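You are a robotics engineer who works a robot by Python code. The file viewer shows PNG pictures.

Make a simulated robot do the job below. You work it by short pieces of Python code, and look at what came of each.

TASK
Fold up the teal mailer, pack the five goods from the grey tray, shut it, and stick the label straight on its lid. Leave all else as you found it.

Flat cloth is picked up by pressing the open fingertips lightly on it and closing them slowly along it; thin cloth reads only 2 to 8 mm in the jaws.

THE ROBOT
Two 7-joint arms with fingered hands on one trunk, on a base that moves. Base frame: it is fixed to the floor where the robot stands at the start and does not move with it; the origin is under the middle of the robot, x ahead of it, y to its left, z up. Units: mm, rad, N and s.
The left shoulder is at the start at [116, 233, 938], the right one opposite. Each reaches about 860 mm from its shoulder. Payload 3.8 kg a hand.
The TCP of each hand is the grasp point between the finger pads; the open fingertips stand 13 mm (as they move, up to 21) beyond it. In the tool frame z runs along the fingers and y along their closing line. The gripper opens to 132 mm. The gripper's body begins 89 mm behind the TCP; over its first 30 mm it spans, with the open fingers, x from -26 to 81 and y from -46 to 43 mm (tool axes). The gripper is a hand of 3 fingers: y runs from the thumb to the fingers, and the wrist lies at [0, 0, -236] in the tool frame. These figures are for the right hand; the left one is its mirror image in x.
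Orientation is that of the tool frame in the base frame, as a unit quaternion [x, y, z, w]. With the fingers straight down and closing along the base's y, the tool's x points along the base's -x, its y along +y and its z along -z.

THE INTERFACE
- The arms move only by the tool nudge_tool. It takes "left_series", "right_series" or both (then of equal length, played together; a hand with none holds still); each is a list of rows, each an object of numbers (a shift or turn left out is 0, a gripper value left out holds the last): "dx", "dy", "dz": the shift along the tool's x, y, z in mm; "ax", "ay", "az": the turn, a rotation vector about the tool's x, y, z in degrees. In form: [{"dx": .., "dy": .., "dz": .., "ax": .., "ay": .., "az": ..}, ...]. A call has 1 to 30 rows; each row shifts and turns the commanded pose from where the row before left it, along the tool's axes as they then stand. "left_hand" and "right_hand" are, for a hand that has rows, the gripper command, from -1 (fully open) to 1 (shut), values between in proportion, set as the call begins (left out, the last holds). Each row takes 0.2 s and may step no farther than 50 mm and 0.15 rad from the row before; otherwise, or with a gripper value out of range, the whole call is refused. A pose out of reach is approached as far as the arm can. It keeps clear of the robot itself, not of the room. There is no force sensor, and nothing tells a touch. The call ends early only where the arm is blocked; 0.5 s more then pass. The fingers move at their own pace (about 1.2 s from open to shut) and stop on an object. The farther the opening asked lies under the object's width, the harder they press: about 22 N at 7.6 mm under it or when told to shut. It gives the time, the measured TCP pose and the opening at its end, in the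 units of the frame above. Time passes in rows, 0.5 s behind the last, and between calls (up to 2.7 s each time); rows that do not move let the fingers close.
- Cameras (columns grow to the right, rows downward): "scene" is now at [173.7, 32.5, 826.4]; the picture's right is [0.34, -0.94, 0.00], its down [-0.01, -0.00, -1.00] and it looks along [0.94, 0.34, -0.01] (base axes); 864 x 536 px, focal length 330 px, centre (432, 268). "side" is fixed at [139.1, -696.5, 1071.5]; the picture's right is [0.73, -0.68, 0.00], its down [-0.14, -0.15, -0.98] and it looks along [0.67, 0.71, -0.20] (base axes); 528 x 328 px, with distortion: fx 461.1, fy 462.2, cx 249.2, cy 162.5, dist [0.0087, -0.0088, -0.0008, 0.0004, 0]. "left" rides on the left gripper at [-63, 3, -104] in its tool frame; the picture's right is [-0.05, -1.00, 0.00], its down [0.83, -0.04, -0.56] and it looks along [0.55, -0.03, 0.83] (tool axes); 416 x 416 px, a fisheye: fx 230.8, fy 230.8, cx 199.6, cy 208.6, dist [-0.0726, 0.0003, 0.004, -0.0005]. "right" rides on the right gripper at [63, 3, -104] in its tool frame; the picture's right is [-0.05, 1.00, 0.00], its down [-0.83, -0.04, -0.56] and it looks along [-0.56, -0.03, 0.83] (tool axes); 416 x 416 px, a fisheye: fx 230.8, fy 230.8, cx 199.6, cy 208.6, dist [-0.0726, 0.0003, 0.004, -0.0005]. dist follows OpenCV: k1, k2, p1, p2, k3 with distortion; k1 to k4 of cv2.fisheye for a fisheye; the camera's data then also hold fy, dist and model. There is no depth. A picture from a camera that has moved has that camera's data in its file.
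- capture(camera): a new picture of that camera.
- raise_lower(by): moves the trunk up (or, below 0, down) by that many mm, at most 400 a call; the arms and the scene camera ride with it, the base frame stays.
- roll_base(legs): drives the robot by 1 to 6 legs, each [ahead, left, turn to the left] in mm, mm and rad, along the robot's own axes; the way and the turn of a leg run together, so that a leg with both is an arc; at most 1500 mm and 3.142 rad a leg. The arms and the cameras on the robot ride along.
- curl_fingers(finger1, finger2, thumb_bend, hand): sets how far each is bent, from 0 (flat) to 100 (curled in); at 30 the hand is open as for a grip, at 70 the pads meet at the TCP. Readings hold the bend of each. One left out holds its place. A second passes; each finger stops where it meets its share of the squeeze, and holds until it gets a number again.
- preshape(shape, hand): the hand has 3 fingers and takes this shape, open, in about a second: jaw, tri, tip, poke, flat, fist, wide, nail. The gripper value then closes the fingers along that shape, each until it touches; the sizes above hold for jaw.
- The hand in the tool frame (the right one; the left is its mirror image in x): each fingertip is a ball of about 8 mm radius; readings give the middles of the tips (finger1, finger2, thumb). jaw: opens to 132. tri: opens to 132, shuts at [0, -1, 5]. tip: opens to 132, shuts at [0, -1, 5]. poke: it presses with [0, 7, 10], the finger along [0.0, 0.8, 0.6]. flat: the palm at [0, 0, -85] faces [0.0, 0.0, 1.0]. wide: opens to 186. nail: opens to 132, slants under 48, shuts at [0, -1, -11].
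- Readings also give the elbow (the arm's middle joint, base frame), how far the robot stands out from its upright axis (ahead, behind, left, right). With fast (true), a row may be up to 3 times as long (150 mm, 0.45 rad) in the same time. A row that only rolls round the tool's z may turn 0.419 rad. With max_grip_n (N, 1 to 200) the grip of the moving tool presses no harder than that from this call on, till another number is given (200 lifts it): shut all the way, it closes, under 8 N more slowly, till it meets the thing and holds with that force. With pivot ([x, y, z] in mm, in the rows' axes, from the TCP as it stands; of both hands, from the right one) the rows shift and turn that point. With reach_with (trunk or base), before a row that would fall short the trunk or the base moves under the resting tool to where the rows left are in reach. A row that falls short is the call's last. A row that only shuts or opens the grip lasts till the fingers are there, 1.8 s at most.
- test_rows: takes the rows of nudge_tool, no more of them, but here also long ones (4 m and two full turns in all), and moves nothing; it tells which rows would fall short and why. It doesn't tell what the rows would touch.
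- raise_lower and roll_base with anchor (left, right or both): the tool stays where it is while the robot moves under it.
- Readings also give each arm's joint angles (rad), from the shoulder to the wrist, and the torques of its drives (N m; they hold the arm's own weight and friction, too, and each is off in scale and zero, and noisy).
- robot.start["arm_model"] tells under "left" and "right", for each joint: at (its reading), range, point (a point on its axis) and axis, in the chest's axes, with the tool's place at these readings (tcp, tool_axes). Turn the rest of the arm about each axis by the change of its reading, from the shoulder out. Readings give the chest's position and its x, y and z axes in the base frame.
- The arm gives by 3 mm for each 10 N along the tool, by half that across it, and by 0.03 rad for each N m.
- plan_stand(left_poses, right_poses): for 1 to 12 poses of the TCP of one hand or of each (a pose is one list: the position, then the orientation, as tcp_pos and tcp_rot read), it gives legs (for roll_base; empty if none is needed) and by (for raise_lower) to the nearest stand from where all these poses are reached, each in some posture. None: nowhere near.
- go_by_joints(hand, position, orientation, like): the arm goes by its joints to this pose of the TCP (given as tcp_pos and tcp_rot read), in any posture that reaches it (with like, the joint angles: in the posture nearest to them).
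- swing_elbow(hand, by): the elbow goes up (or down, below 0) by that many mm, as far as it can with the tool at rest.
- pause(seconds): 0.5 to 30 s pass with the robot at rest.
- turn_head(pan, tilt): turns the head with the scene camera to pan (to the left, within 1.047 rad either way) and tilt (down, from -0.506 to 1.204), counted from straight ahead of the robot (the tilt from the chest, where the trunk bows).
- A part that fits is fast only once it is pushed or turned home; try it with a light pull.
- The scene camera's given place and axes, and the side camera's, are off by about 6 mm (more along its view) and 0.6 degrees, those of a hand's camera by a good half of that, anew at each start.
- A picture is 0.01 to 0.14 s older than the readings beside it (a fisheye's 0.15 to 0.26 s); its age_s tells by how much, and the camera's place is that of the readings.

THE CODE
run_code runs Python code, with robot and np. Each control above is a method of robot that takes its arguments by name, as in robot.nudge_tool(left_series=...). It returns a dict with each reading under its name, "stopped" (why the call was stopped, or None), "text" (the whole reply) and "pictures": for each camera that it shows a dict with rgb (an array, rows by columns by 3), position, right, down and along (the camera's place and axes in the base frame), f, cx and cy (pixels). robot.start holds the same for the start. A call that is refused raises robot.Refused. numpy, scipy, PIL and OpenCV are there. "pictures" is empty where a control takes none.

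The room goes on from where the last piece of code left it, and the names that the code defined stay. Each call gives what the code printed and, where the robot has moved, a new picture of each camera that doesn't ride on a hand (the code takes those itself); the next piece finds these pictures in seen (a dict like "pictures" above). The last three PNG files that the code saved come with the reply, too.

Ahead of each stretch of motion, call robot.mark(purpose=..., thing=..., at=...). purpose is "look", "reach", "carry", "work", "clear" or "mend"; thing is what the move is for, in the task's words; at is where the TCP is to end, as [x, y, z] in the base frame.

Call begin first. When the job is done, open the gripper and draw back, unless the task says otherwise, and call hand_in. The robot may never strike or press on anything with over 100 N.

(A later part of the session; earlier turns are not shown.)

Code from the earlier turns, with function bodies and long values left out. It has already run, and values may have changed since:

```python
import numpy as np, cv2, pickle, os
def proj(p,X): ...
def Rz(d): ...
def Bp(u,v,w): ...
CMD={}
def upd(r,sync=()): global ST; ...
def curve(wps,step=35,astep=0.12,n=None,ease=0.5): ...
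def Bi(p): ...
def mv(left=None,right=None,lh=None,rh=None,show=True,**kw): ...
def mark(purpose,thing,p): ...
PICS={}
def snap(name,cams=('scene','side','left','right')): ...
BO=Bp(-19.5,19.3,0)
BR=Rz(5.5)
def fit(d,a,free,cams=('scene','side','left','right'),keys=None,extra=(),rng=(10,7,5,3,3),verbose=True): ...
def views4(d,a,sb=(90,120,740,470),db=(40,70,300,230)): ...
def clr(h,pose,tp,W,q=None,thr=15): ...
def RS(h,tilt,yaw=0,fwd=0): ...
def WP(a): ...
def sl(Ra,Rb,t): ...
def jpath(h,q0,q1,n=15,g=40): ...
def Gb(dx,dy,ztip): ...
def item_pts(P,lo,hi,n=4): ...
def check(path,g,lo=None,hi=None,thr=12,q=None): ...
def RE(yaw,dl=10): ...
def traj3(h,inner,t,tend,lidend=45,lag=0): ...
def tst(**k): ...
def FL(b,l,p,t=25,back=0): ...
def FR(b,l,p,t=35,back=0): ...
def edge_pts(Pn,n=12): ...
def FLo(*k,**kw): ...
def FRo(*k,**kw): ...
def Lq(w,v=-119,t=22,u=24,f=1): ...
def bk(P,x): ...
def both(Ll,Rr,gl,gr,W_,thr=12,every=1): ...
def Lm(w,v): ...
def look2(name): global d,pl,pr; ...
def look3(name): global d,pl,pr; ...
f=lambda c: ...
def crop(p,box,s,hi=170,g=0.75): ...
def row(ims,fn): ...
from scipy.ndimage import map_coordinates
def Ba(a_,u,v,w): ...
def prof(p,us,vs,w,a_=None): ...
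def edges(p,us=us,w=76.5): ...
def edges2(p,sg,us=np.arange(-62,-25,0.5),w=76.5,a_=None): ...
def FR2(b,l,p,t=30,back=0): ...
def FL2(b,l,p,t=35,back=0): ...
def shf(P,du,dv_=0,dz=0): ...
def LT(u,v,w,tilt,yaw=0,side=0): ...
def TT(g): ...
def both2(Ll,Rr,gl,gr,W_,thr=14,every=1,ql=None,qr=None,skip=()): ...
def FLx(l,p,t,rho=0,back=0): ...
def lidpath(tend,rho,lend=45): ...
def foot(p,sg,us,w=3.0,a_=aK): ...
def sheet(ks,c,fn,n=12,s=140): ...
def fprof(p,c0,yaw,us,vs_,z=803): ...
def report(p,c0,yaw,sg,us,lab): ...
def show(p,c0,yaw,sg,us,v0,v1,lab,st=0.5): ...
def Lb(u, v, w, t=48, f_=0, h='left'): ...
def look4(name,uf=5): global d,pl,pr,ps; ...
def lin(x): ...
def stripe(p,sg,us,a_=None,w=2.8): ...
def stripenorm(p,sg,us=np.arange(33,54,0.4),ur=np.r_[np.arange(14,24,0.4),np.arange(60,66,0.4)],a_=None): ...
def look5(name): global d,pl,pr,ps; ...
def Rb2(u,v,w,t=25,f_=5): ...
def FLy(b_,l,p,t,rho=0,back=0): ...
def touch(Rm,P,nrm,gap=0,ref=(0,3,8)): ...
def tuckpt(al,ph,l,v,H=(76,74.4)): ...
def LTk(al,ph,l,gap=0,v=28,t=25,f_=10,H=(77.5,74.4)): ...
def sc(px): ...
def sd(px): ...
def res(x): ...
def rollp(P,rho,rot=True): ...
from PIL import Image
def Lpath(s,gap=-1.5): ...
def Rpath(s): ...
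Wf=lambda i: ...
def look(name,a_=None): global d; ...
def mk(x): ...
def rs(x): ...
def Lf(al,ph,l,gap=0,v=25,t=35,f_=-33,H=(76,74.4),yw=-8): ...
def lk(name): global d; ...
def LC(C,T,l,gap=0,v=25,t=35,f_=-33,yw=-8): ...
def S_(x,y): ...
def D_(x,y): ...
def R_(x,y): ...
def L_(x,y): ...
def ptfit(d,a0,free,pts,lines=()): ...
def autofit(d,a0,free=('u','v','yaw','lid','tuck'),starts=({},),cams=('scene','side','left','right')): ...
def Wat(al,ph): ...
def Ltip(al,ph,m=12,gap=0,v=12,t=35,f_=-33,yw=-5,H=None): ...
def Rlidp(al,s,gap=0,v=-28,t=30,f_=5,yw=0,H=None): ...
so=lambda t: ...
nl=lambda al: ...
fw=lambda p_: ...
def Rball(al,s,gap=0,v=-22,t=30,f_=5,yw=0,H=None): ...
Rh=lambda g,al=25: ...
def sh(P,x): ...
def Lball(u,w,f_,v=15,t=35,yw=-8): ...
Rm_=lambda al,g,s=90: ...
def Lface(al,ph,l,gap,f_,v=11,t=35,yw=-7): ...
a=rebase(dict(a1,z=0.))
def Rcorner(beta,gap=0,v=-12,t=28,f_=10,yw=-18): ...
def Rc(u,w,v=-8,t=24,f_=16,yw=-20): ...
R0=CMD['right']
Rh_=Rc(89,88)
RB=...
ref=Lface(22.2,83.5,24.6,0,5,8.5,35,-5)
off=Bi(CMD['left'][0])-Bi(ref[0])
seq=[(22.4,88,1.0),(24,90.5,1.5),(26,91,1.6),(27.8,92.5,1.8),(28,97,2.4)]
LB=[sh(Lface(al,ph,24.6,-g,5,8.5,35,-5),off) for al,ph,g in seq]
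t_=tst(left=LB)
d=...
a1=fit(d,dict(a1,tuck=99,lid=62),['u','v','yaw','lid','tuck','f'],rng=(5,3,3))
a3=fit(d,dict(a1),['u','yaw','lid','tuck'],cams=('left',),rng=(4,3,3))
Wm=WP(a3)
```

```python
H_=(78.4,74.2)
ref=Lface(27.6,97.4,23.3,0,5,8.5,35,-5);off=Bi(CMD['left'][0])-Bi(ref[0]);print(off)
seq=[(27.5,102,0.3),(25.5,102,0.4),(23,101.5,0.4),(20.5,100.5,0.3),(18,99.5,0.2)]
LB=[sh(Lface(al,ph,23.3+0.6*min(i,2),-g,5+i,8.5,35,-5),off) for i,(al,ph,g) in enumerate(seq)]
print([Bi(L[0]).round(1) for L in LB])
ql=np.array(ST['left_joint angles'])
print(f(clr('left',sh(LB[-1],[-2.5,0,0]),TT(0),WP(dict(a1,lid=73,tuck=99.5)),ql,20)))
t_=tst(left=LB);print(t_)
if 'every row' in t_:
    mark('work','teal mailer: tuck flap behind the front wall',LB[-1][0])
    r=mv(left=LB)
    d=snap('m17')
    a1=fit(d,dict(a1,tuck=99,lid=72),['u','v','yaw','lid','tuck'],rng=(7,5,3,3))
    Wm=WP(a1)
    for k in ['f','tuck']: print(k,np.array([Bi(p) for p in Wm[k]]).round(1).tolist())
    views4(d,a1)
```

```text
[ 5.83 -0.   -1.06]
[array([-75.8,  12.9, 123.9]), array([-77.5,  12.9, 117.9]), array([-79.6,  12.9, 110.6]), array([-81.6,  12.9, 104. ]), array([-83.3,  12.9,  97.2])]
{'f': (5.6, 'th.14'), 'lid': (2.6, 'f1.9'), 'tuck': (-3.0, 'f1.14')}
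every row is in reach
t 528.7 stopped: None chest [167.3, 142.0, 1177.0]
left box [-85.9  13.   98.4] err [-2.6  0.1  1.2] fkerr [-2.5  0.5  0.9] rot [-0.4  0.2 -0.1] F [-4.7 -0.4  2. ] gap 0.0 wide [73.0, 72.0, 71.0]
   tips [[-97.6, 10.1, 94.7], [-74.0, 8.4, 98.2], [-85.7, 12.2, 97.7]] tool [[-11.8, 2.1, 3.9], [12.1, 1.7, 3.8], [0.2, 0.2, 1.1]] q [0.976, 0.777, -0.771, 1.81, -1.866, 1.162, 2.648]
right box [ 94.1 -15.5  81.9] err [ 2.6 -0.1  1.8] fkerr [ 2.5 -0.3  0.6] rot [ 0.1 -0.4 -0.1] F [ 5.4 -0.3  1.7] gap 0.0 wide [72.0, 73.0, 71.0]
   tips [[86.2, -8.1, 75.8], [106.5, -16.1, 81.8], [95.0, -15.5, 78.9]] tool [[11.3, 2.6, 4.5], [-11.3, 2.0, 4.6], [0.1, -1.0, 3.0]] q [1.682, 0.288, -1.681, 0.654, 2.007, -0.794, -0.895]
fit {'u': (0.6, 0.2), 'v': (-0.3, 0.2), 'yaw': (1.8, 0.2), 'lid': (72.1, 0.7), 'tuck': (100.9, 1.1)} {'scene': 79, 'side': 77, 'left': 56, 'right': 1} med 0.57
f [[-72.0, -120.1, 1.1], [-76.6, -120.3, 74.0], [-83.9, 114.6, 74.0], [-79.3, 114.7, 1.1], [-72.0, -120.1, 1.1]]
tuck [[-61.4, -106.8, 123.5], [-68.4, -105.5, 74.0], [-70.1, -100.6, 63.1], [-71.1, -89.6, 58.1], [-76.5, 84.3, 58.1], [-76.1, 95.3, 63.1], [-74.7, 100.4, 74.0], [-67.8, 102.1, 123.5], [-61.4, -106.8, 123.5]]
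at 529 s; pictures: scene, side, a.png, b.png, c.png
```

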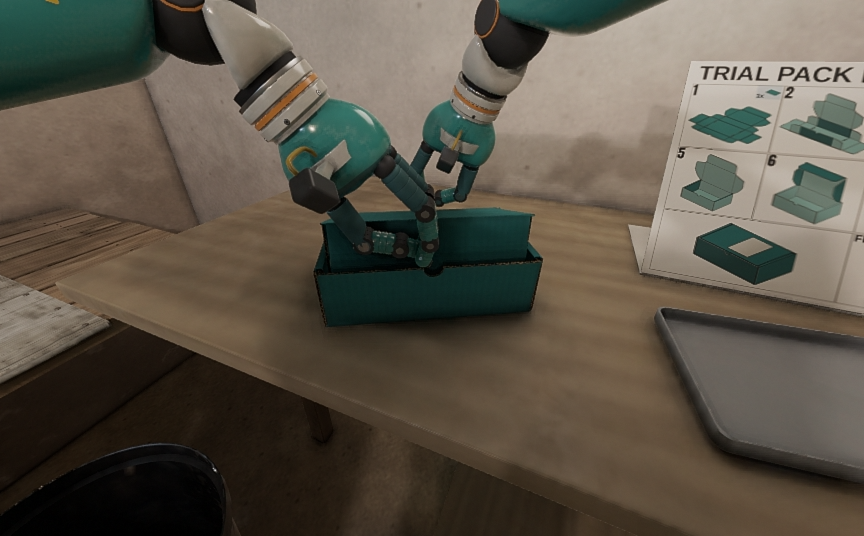

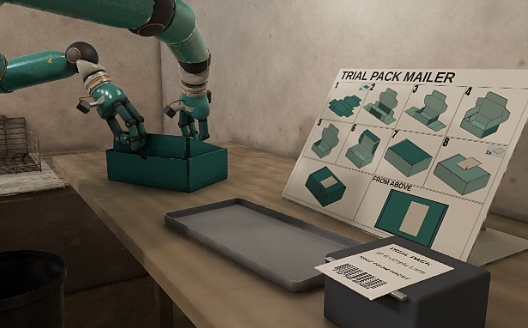

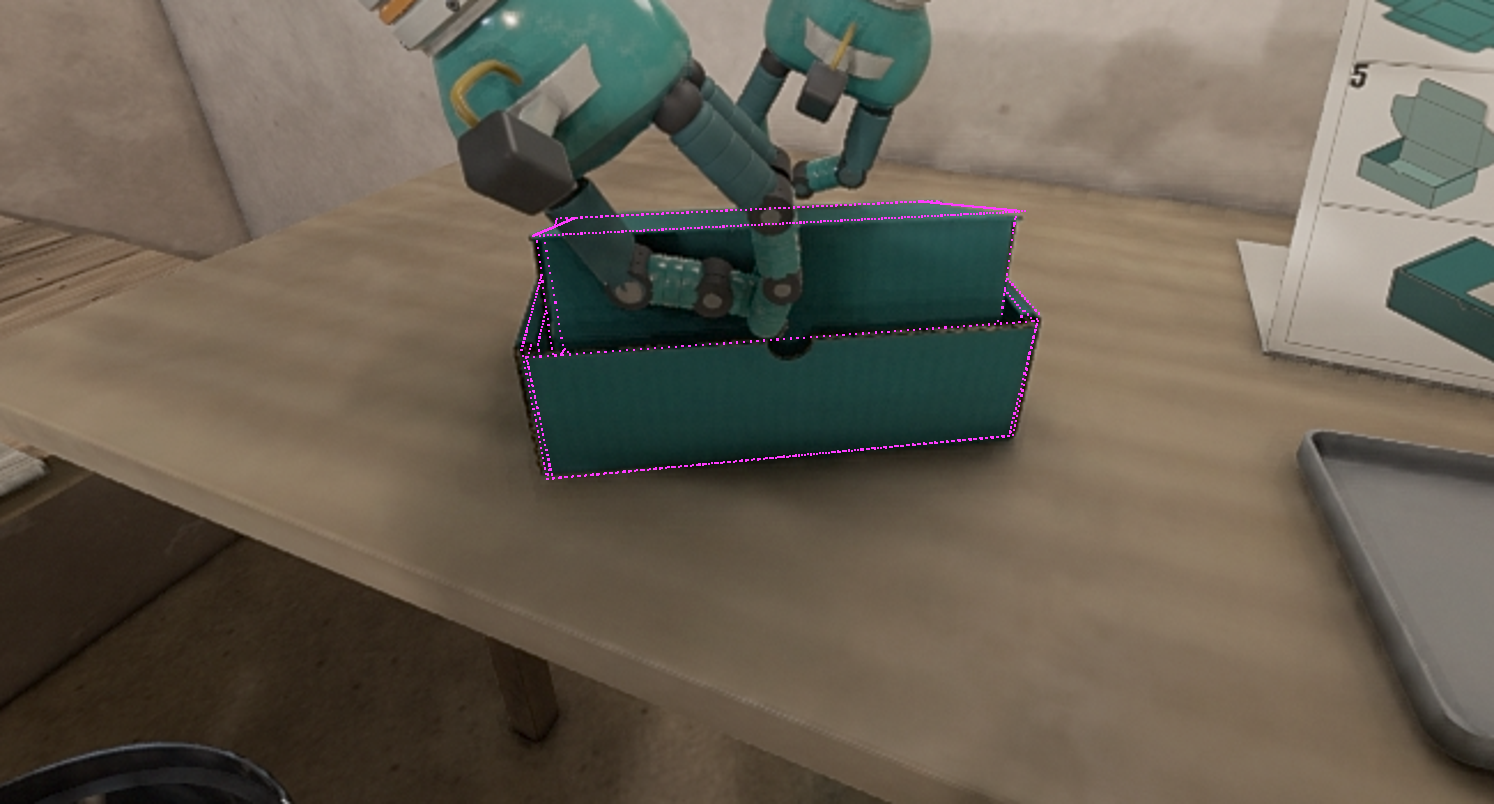

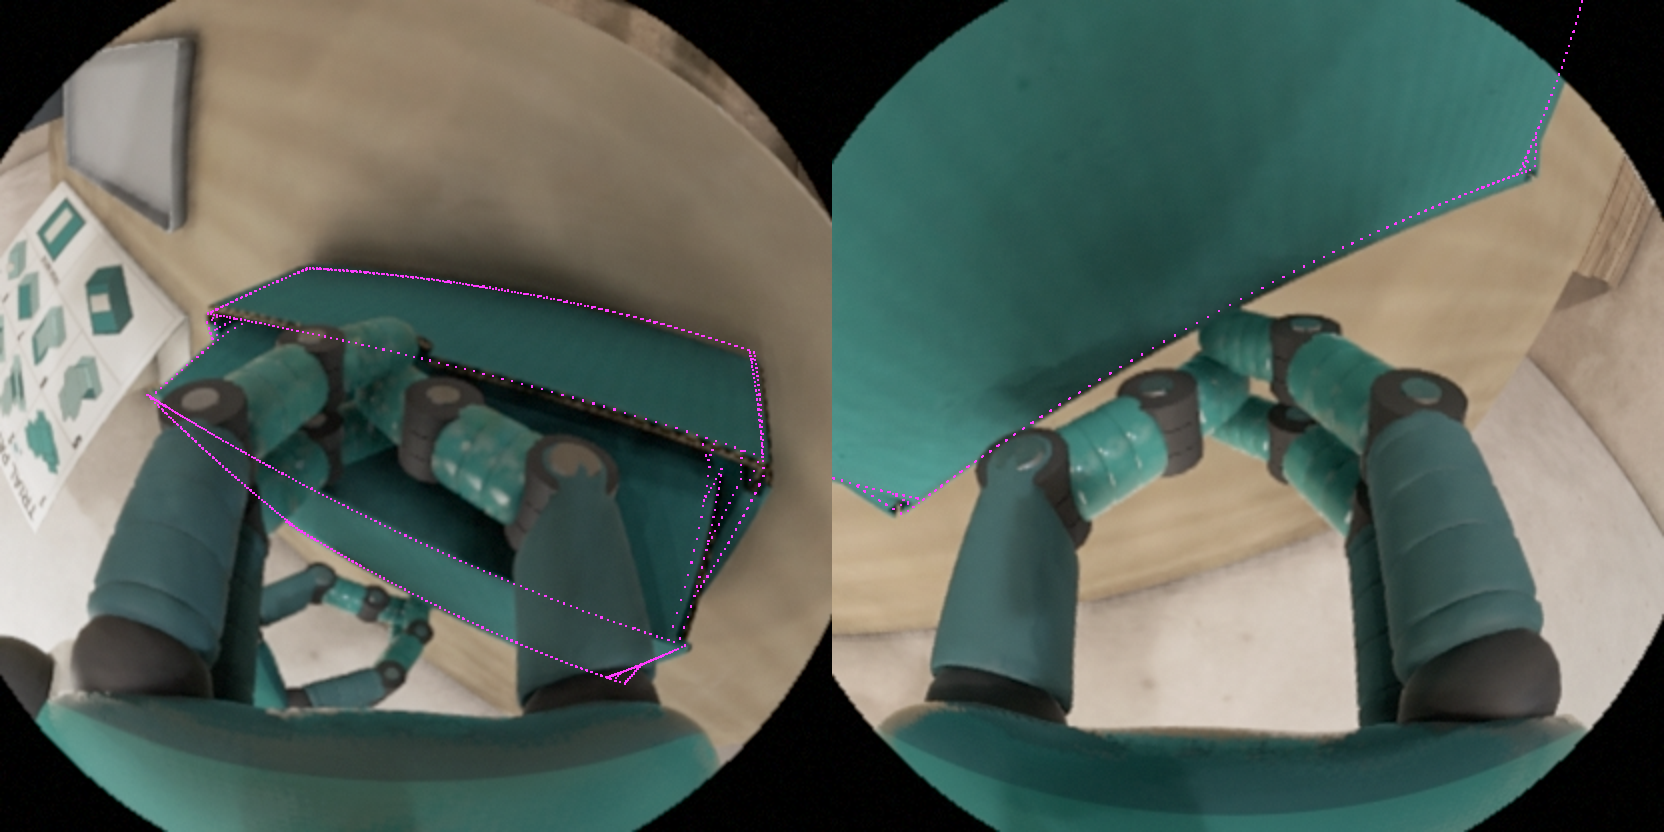

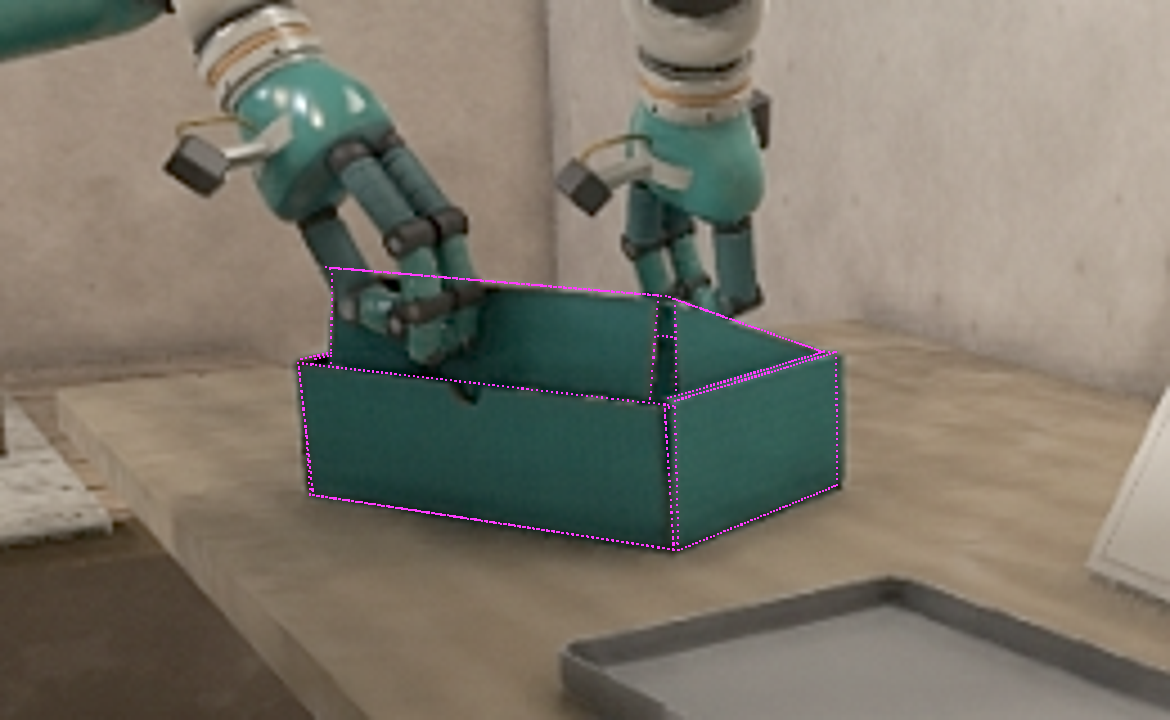

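```python
print(list(PICS.keys())[-60:])
def topat(name,cam,BO_,yaw_,w,s=4,ur=(-90,90),vr=(-125,125)):
    p=PICS[name][cam];R_=Rz(yaw_)
    us=np.arange(ur[1],ur[0],-1/s);vs=np.arange(vr[1],vr[0],-1/s)
    U,V=np.meshgrid(us,vs,indexing='ij');P=np.array(BO_)+np.stack([U,V,np.full_like(U,w)],-1).reshape(-1,3)@R_.T
    px=np.array(proj(p,P)).reshape(-1,2)
    im=np.stack([map_coordinates(p['rgb'][...,c].astype(float),[px[:,1],px[:,0]],order=1) for c in range(3)],-1).reshape(len(us),len(vs),3)
    im=np.clip(255*(im/120)**0.7,0,255).astype(np.uint8).copy()
    import cv2
    for u in range(-80,81,20):
        y=int((ur[1]-u)*s);cv2.line(im,(0,y),(25,y),(255,255,0),1);cv2.putText(im,str(u),(28,y+4),0,0.4,(255,255,0),1)
    return im
ims=[topat('m8','scene',np.array([698.89,222.33,800.2])+Rz(22.1)@np.array([3,0.4,0]),21.9,27,3),topat('m13','scene',[727.91,232.83,800.2],19.24,27,3),topat('m16','left',BO+BR@np.array([1,-0.8,0]),17.8,27,3),topat('m11','left',[715.02+1.7,227.71+1,800.2],21,27,3)]
Image.fromarray(np.vstack([np.hstack(ims[:2]),np.hstack(ims[2:])])).save('g.png')
```

```text
['c10', 'g1', 'g2', 'g3', 'g4', 'g5', 'g6', 'g7', 'g8', 'g9', 'g10', 'g11', 'g12', 'g13', 'g14', 'g15', 'g16', 'h0', 'h1', 'h2', 'h3', 'h4', 'm1', 'm2', 'm3', 'm4', 'm5', 'm6', 'm7', 'm8', 'k0', 'k1', 'k2', 'k3', 'k4', 'k5', 'k6', 'k7', 'k8', 'k9', 'k10', 'k11', 'k12', 'k13', 'k14', 'k15', 'k16', 'k17', 'k18', 'k19', 'm0', 'm9', 'm10', 'm11', 'm12', 'm13', 'm14', 'm15', 'm16', 'm17']
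at 529 s; pictures: g.png
```

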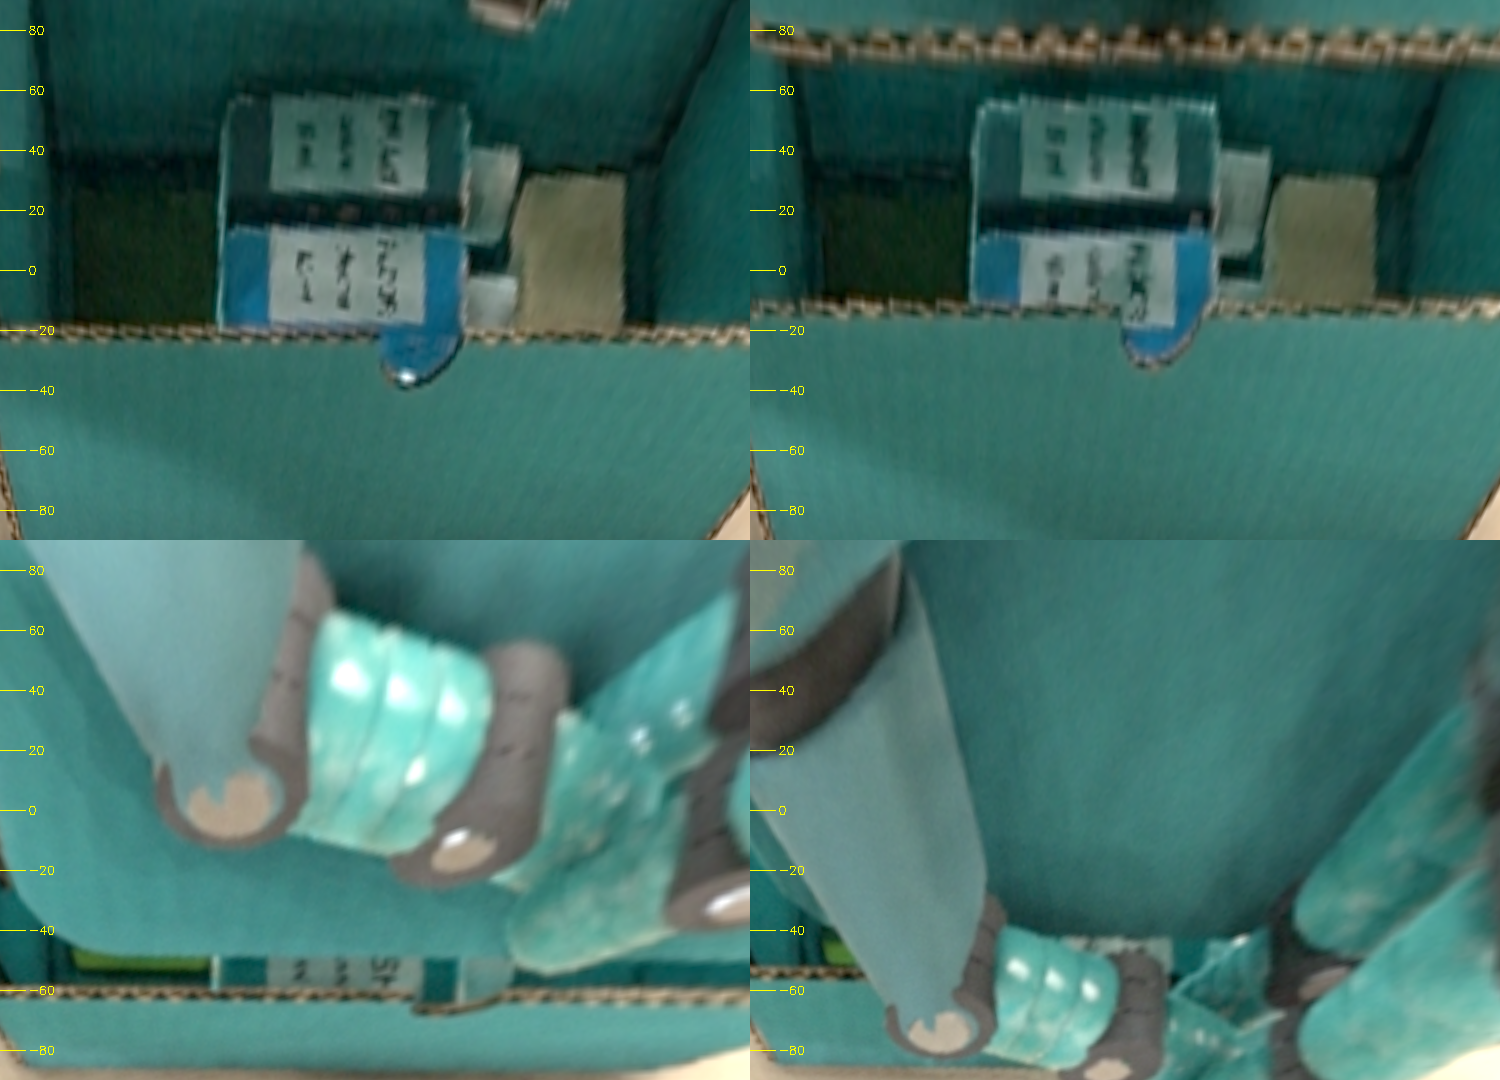

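```python
H_=(78.0,74.2)
def Llid(al,s,gap,f_,v=6,t=30,yw=-5):
    A_=np.radians(al);n=nl(al);P=np.array([H_[0]-s*np.cos(A_),v,H_[1]+s*np.sin(A_)])+1.4*n
    return touch(RS('left',t,yw,f_),P,n,gap)
LB=[Lball(-80,101,8,8.5,35,-5),Lball(-81,120,5,8.5,34,-5),Lball(-66,139,0,7,32,-5),Llid(19,126,5,-5),Llid(18,126,-1,-7),Llid(14,126,-2,-6),Llid(10,126,-2,-4),Llid(6,126,-2,-2)]
RB=[Rc(88,75),Rc(93,80)]+[Rc(93,80)]*6
al_=[19,19,19,19,18,14,10,6]
t_=tst(left=LB,right=RB);print(t_)
both2(LB,RB,0,0,lambda i:WP(dict(a1,lid=91-al_[i],tuck=97)));
if 'every row' in t_:
    mark('work','teal mailer: press the lid shut',LB[-1][0])
    r=mv(left=LB,right=RB)
    d=snap('m18')
    a1=fit(d,dict(a1,tuck=94,lid=85),['u','v','yaw','lid'],rng=(7,5,3,3))
    views4(d,a1)
```

```text
every row is in reach
0 [-92.  13. 102.] {'f': (11.5, 'th.14'), 'lid': (8.4, 'f1.9'), 'tuck': (1.9, 'f1.14')} [-1.86  1.18  2.67] 0.0 | [ 97. -15.  81.] {'b': (1.4, 'f1.14'), 'lid': (1.4, 'f1.14')} [ 2.02 -0.82 -0.93] 0.0 hh 62.0
1 [-93.  13. 121.] {'lid': (7.2, 'f1.14'), 'tuck': (6.7, 'f1.14')} [-1.79  1.25  2.7 ] 0.0 | [102. -15.  86.] {'b': (7.7, 'f1.14'), 'lid': (7.7, 'f1.14')} [ 2.03 -0.85 -0.97] 0.0 hh 64.7
2 [-77.  11. 141.] {'lid': (5.4, 'th.14'), 'tuck': (5.4, 'th.14')} [-1.68  1.35  2.67] 0.0 | [102. -15.  86.] {'b': (7.7, 'f1.14'), 'lid': (7.7, 'f1.14')} [ 2.03 -0.85 -0.97] 0.0 hh 46.5
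3 [-35.  13. 135.] {'lid': (2.6, 'th.14'), 'tuck': (10.7, 'f2.14')} [-1.61  1.43  2.52] 0.0 | [102. -15.  86.] {'b': (7.7, 'f1.14'), 'lid': (7.7, 'f1.14')} [ 2.03 -0.85 -0.97] 0.0 hh 5.7
4 [-38.  13. 126.] {'lid': (-4.3, 'th.14'), 'tuck': (6.3, 'f2.14')} [-1.59  1.44  2.51] 0.0 | [102. -15.  86.] {'b': (7.7, 'f1.14'), 'lid': (7.7, 'f1.14')} [ 2.03 -0.85 -0.97] 0.0 hh 5.0
5 [-42.  13. 116.] {'lid': (-6.2, 'th.14'), 'tuck': (5.6, 'f2.14')} [-1.61  1.41  2.51] 0.0 | [102. -15.  86.] {'b': (7.7, 'f1.14'), 'lid': (7.7, 'f1.14')} [ 2.03 -0.85 -0.97] 0.0 hh 5.4
6 [-44.  13. 107.] {'lid': (-6.9, 'th.14'), 'tuck': (5.7, 'f2.14')} [-1.65  1.38  2.52] 0.0 | [102. -15.  86.] {'b': (7.7, 'f1.14'), 'lid': (7.7, 'f1.14')} [ 2.03 -0.85 -0.97] 0.0 hh 8.6
7 [-46.  13.  98.] {'lid': (-7.6, 'th.14'), 'tuck': (5.7, 'f2.14')} [-1.69  1.34  2.53] 0.0 | [102. -15.  86.] {'b': (7.7, 'f1.14'), 'lid': (7.7, 'f1.14')} [ 2.03 -0.85 -0.97] 0.0 hh 13.2
t 533.3 stopped: None chest [167.4, 142.1, 1177.0]
left box [-46.5  14.4  99.3] err [-0.5  1.9  1.4] fkerr [-1.4  0.4  0.8] rot [-0.4 -0.  -0.3] F [0.7 1.2 2.4] gap 0.0 wide [73.0, 72.0, 71.0]
   tips [[-59.1, 12.6, 97.2], [-34.9, 9.9, 96.5], [-46.2, 13.8, 98.7]] tool [[-12.3, 1.3, 3.7], [12.1, 1.7, 3.8], [0.4, 0.2, 0.8]] q [1.134, 0.682, -0.792, 1.466, -1.672, 1.328, 2.527]
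right box [101.7 -13.7  86.1] err [0.2 1.7 0. ] fkerr [-0.7  1.  -1.3] rot [0.2 0.  0.2] F [-1.2 -0.7 -0.7] gap 0.0 wide [72.0, 73.0, 71.0]
   tips [[92.8, -7.3, 79.9], [114.1, -14.2, 85.9], [102.5, -13.6, 83.0]] tool [[11.8, 1.5, 4.0], [-11.3, 2.0, 4.6], [0.1, -1.0, 3.0]] q [1.676, 0.234, -1.644, 0.532, 2.03, -0.848, -0.974]
fit {'u': (0.9, 0.1), 'v': (-0.7, 0.2), 'yaw': (0.4, 0.1), 'lid': (76.7, 1.6)} {'scene': 69, 'side': 66, 'left': 80, 'right': 3} med 0.53
at 534 s; pictures: scene, side, a.png, b.png, c.png
```

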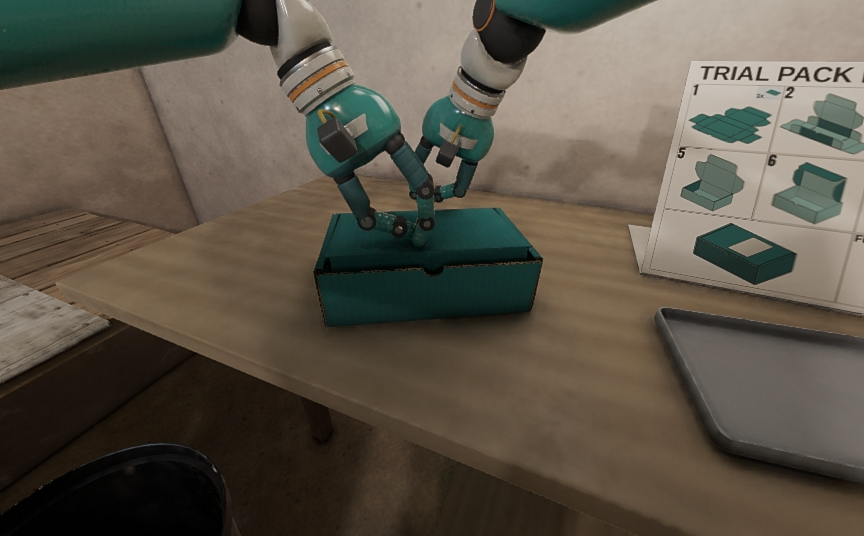

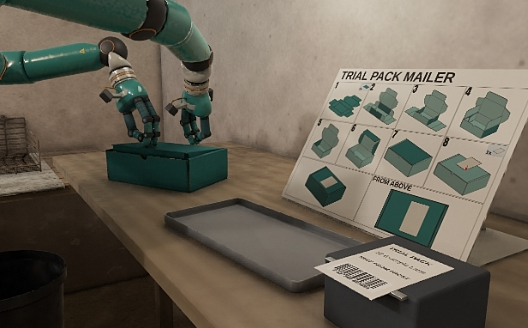

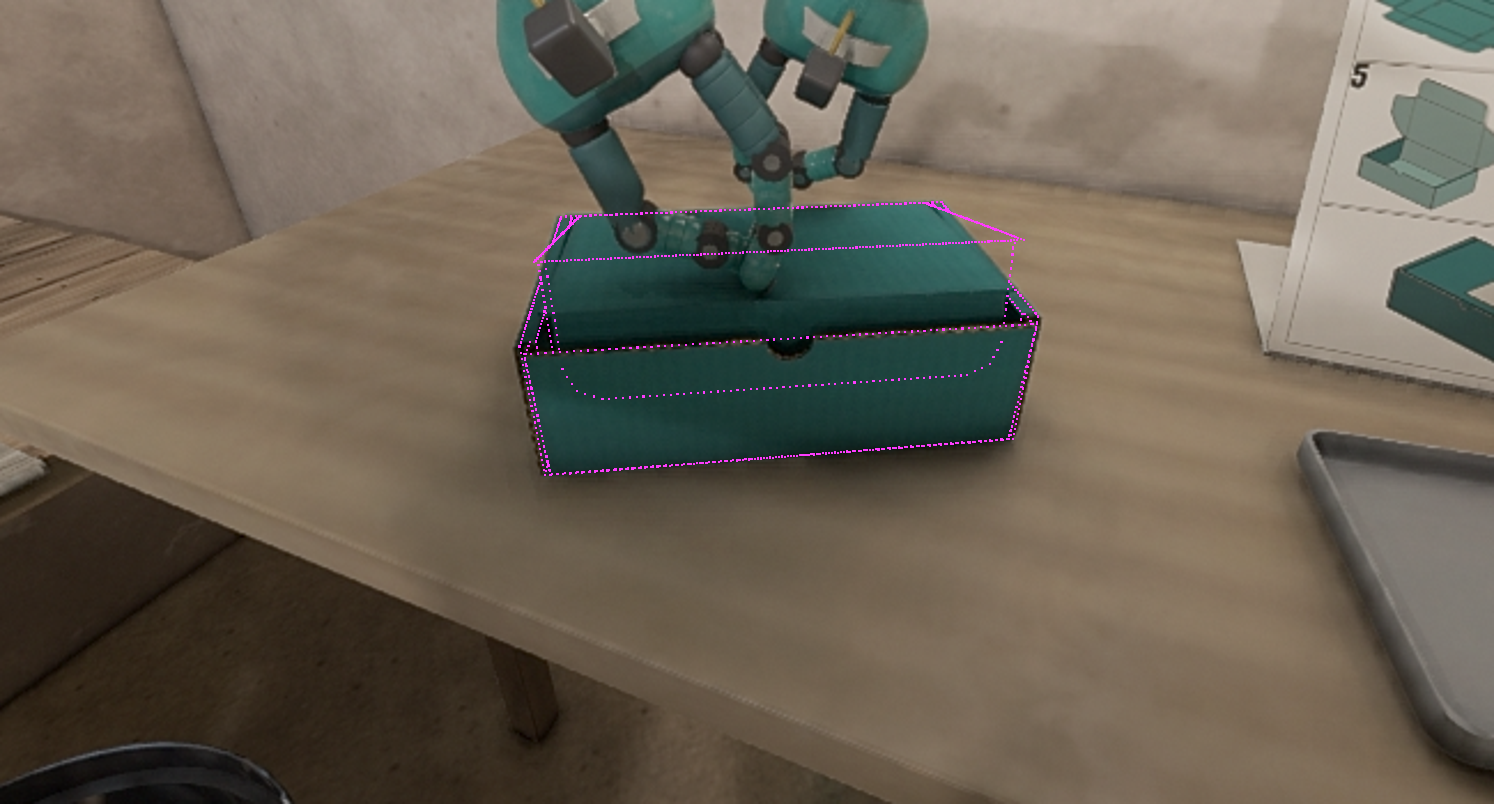

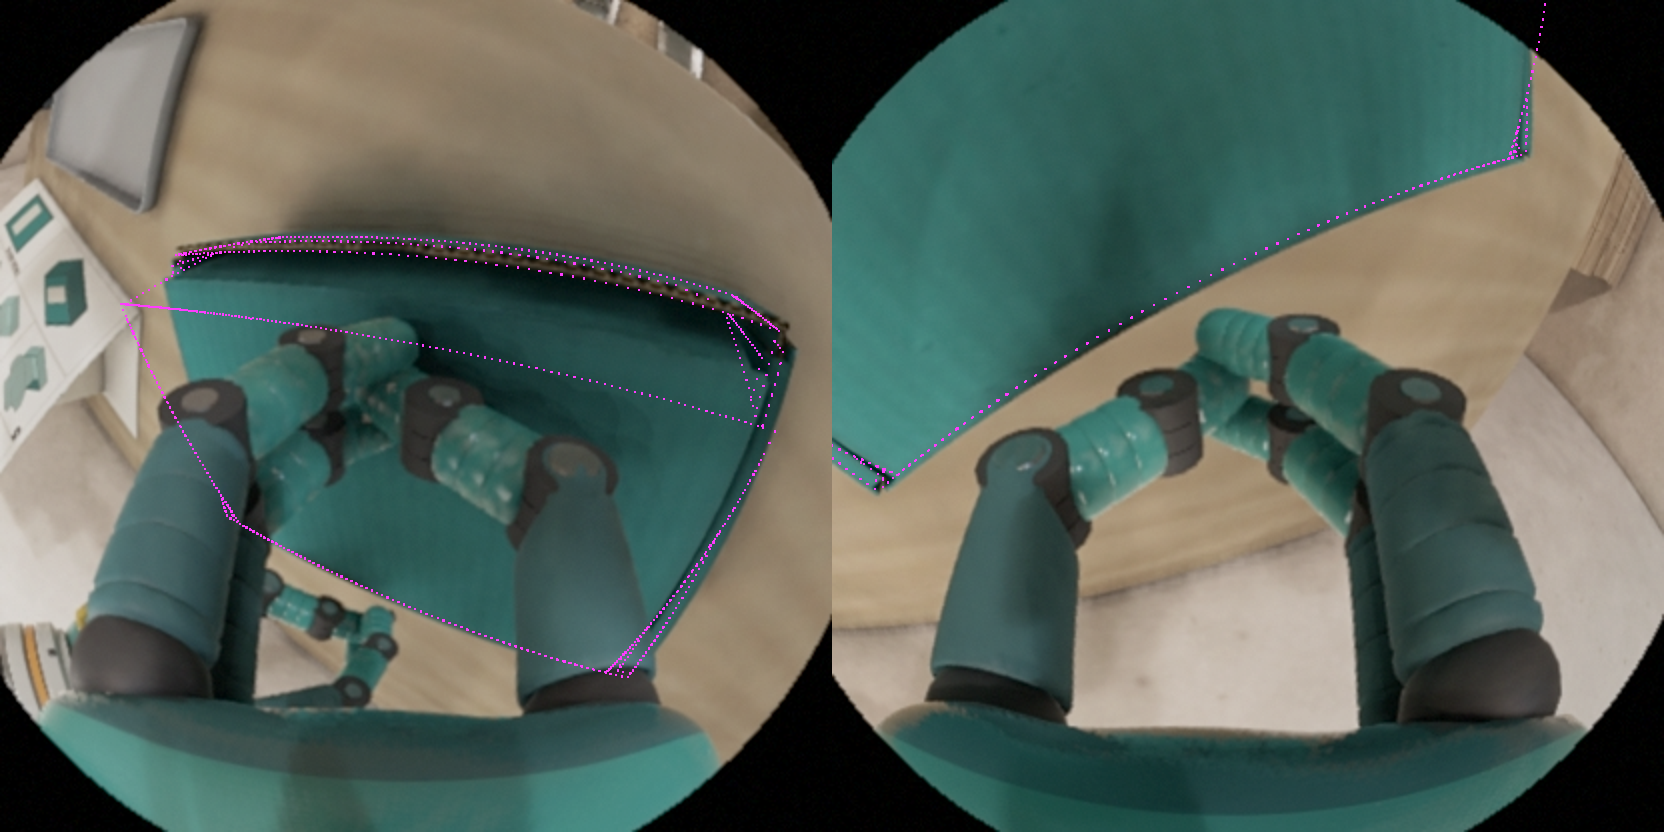

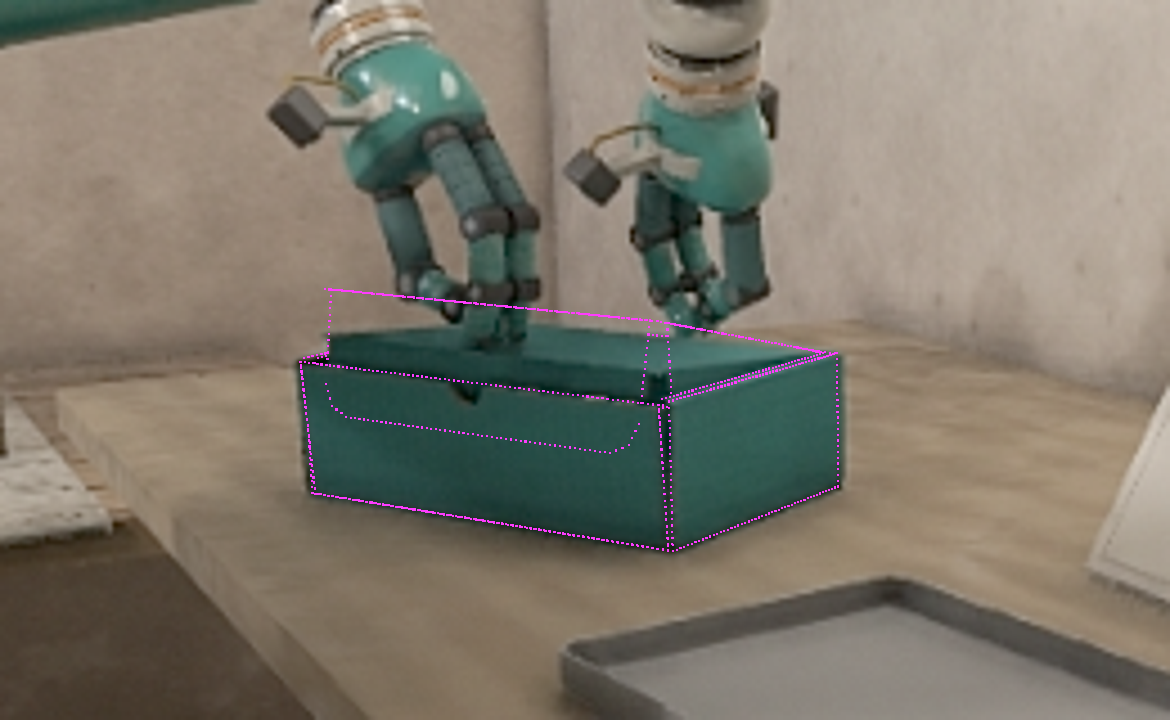

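```python
LB=[Llid(2.5,126,-2,-1),Llid(-0.5,126,-2,0),Llid(-1.0,126,-2.5,0)]
both2(LB,[CMD['right']]*3,0,0,WP(dict(a1,lid=91,tuck=90)))
mark('work','teal mailer: press the lid shut',LB[-1][0])
r=mv(left=LB)
lk('m19')
Image.fromarray(d['side']['rgb'].astype(np.uint8)[110:210,80:250]).resize((1360,800),Image.LANCZOS).point(lambda x:min(255,int(255*(x/180)**0.8))).save('sd.png')
```

```text
0 [-47.  13.  90.] {'lid': (-3.0, 'th.14'), 'tuck': (9.9, 'f2.14')} [-1.7   1.31  2.53] 0.0 | [102. -15.  86.] {'b': (7.5, 'f1.14'), 'lid': (7.5, 'f1.14')} [ 2.03 -0.85 -0.97] 0.0 hh 17.4
1 [-47.  13.  83.] {'f': (11.8, 'f2.14'), 'lid': (-9.6, 'th.14'), 'tuck': (4.8, 'f2.14')} [-1.72  1.29  2.53] 0.0 | [102. -15.  86.] {'b': (7.5, 'f1.14'), 'lid': (7.5, 'f1.14')} [ 2.03 -0.85 -0.97] 0.0 hh 21.5
2 [-47.  13.  81.] {'f': (11.2, 'f2.14'), 'lid': (-8.9, 'th.13'), 'tuck': (4.1, 'f2.14')} [-1.72  1.29  2.53] 0.0 | [102. -15.  86.] {'b': (7.5, 'f1.14'), 'lid': (7.5, 'f1.14')} [ 2.03 -0.85 -0.97] 0.0 hh 22.2
t 535.1 stopped: None chest [167.0, 141.9, 1177.1]
left box [-47.3  11.2  83.7] err [ 0.2 -1.4  2.5] fkerr [-0.9 -0.5  1.7] rot [-0.3 -0.3  0.1] F [-0.8  0.4  3.5] gap 0.0 wide [73.0, 73.0, 70.0]
   tips [[-59.8, 9.3, 81.1], [-36.0, 7.5, 81.3], [-47.0, 10.6, 83.1]] tool [[-12.3, 1.3, 3.7], [11.6, 1.1, 3.5], [0.4, 0.2, 0.8]] q [1.107, 0.682, -0.812, 1.492, -1.724, 1.283, 2.532]
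right box [101.4 -13.8  86.2] err [-0.2  1.6  0.1] fkerr [-0.9  0.8 -0.7] rot [0.2 0.  0.2] F [-1.8 -1.1  0.6] gap 0.0 wide [72.0, 73.0, 71.0]
   tips [[92.5, -7.4, 80.0], [113.7, -14.3, 86.0], [102.2, -13.7, 83.1]] tool [[11.8, 1.5, 4.0], [-11.3, 2.0, 4.6], [0.1, -1.0, 3.0]] q [1.676, 0.234, -1.644, 0.532, 2.03, -0.848, -0.974]
at 536 s; pictures: scene, side, sc.png, hd.png, sd.png
```

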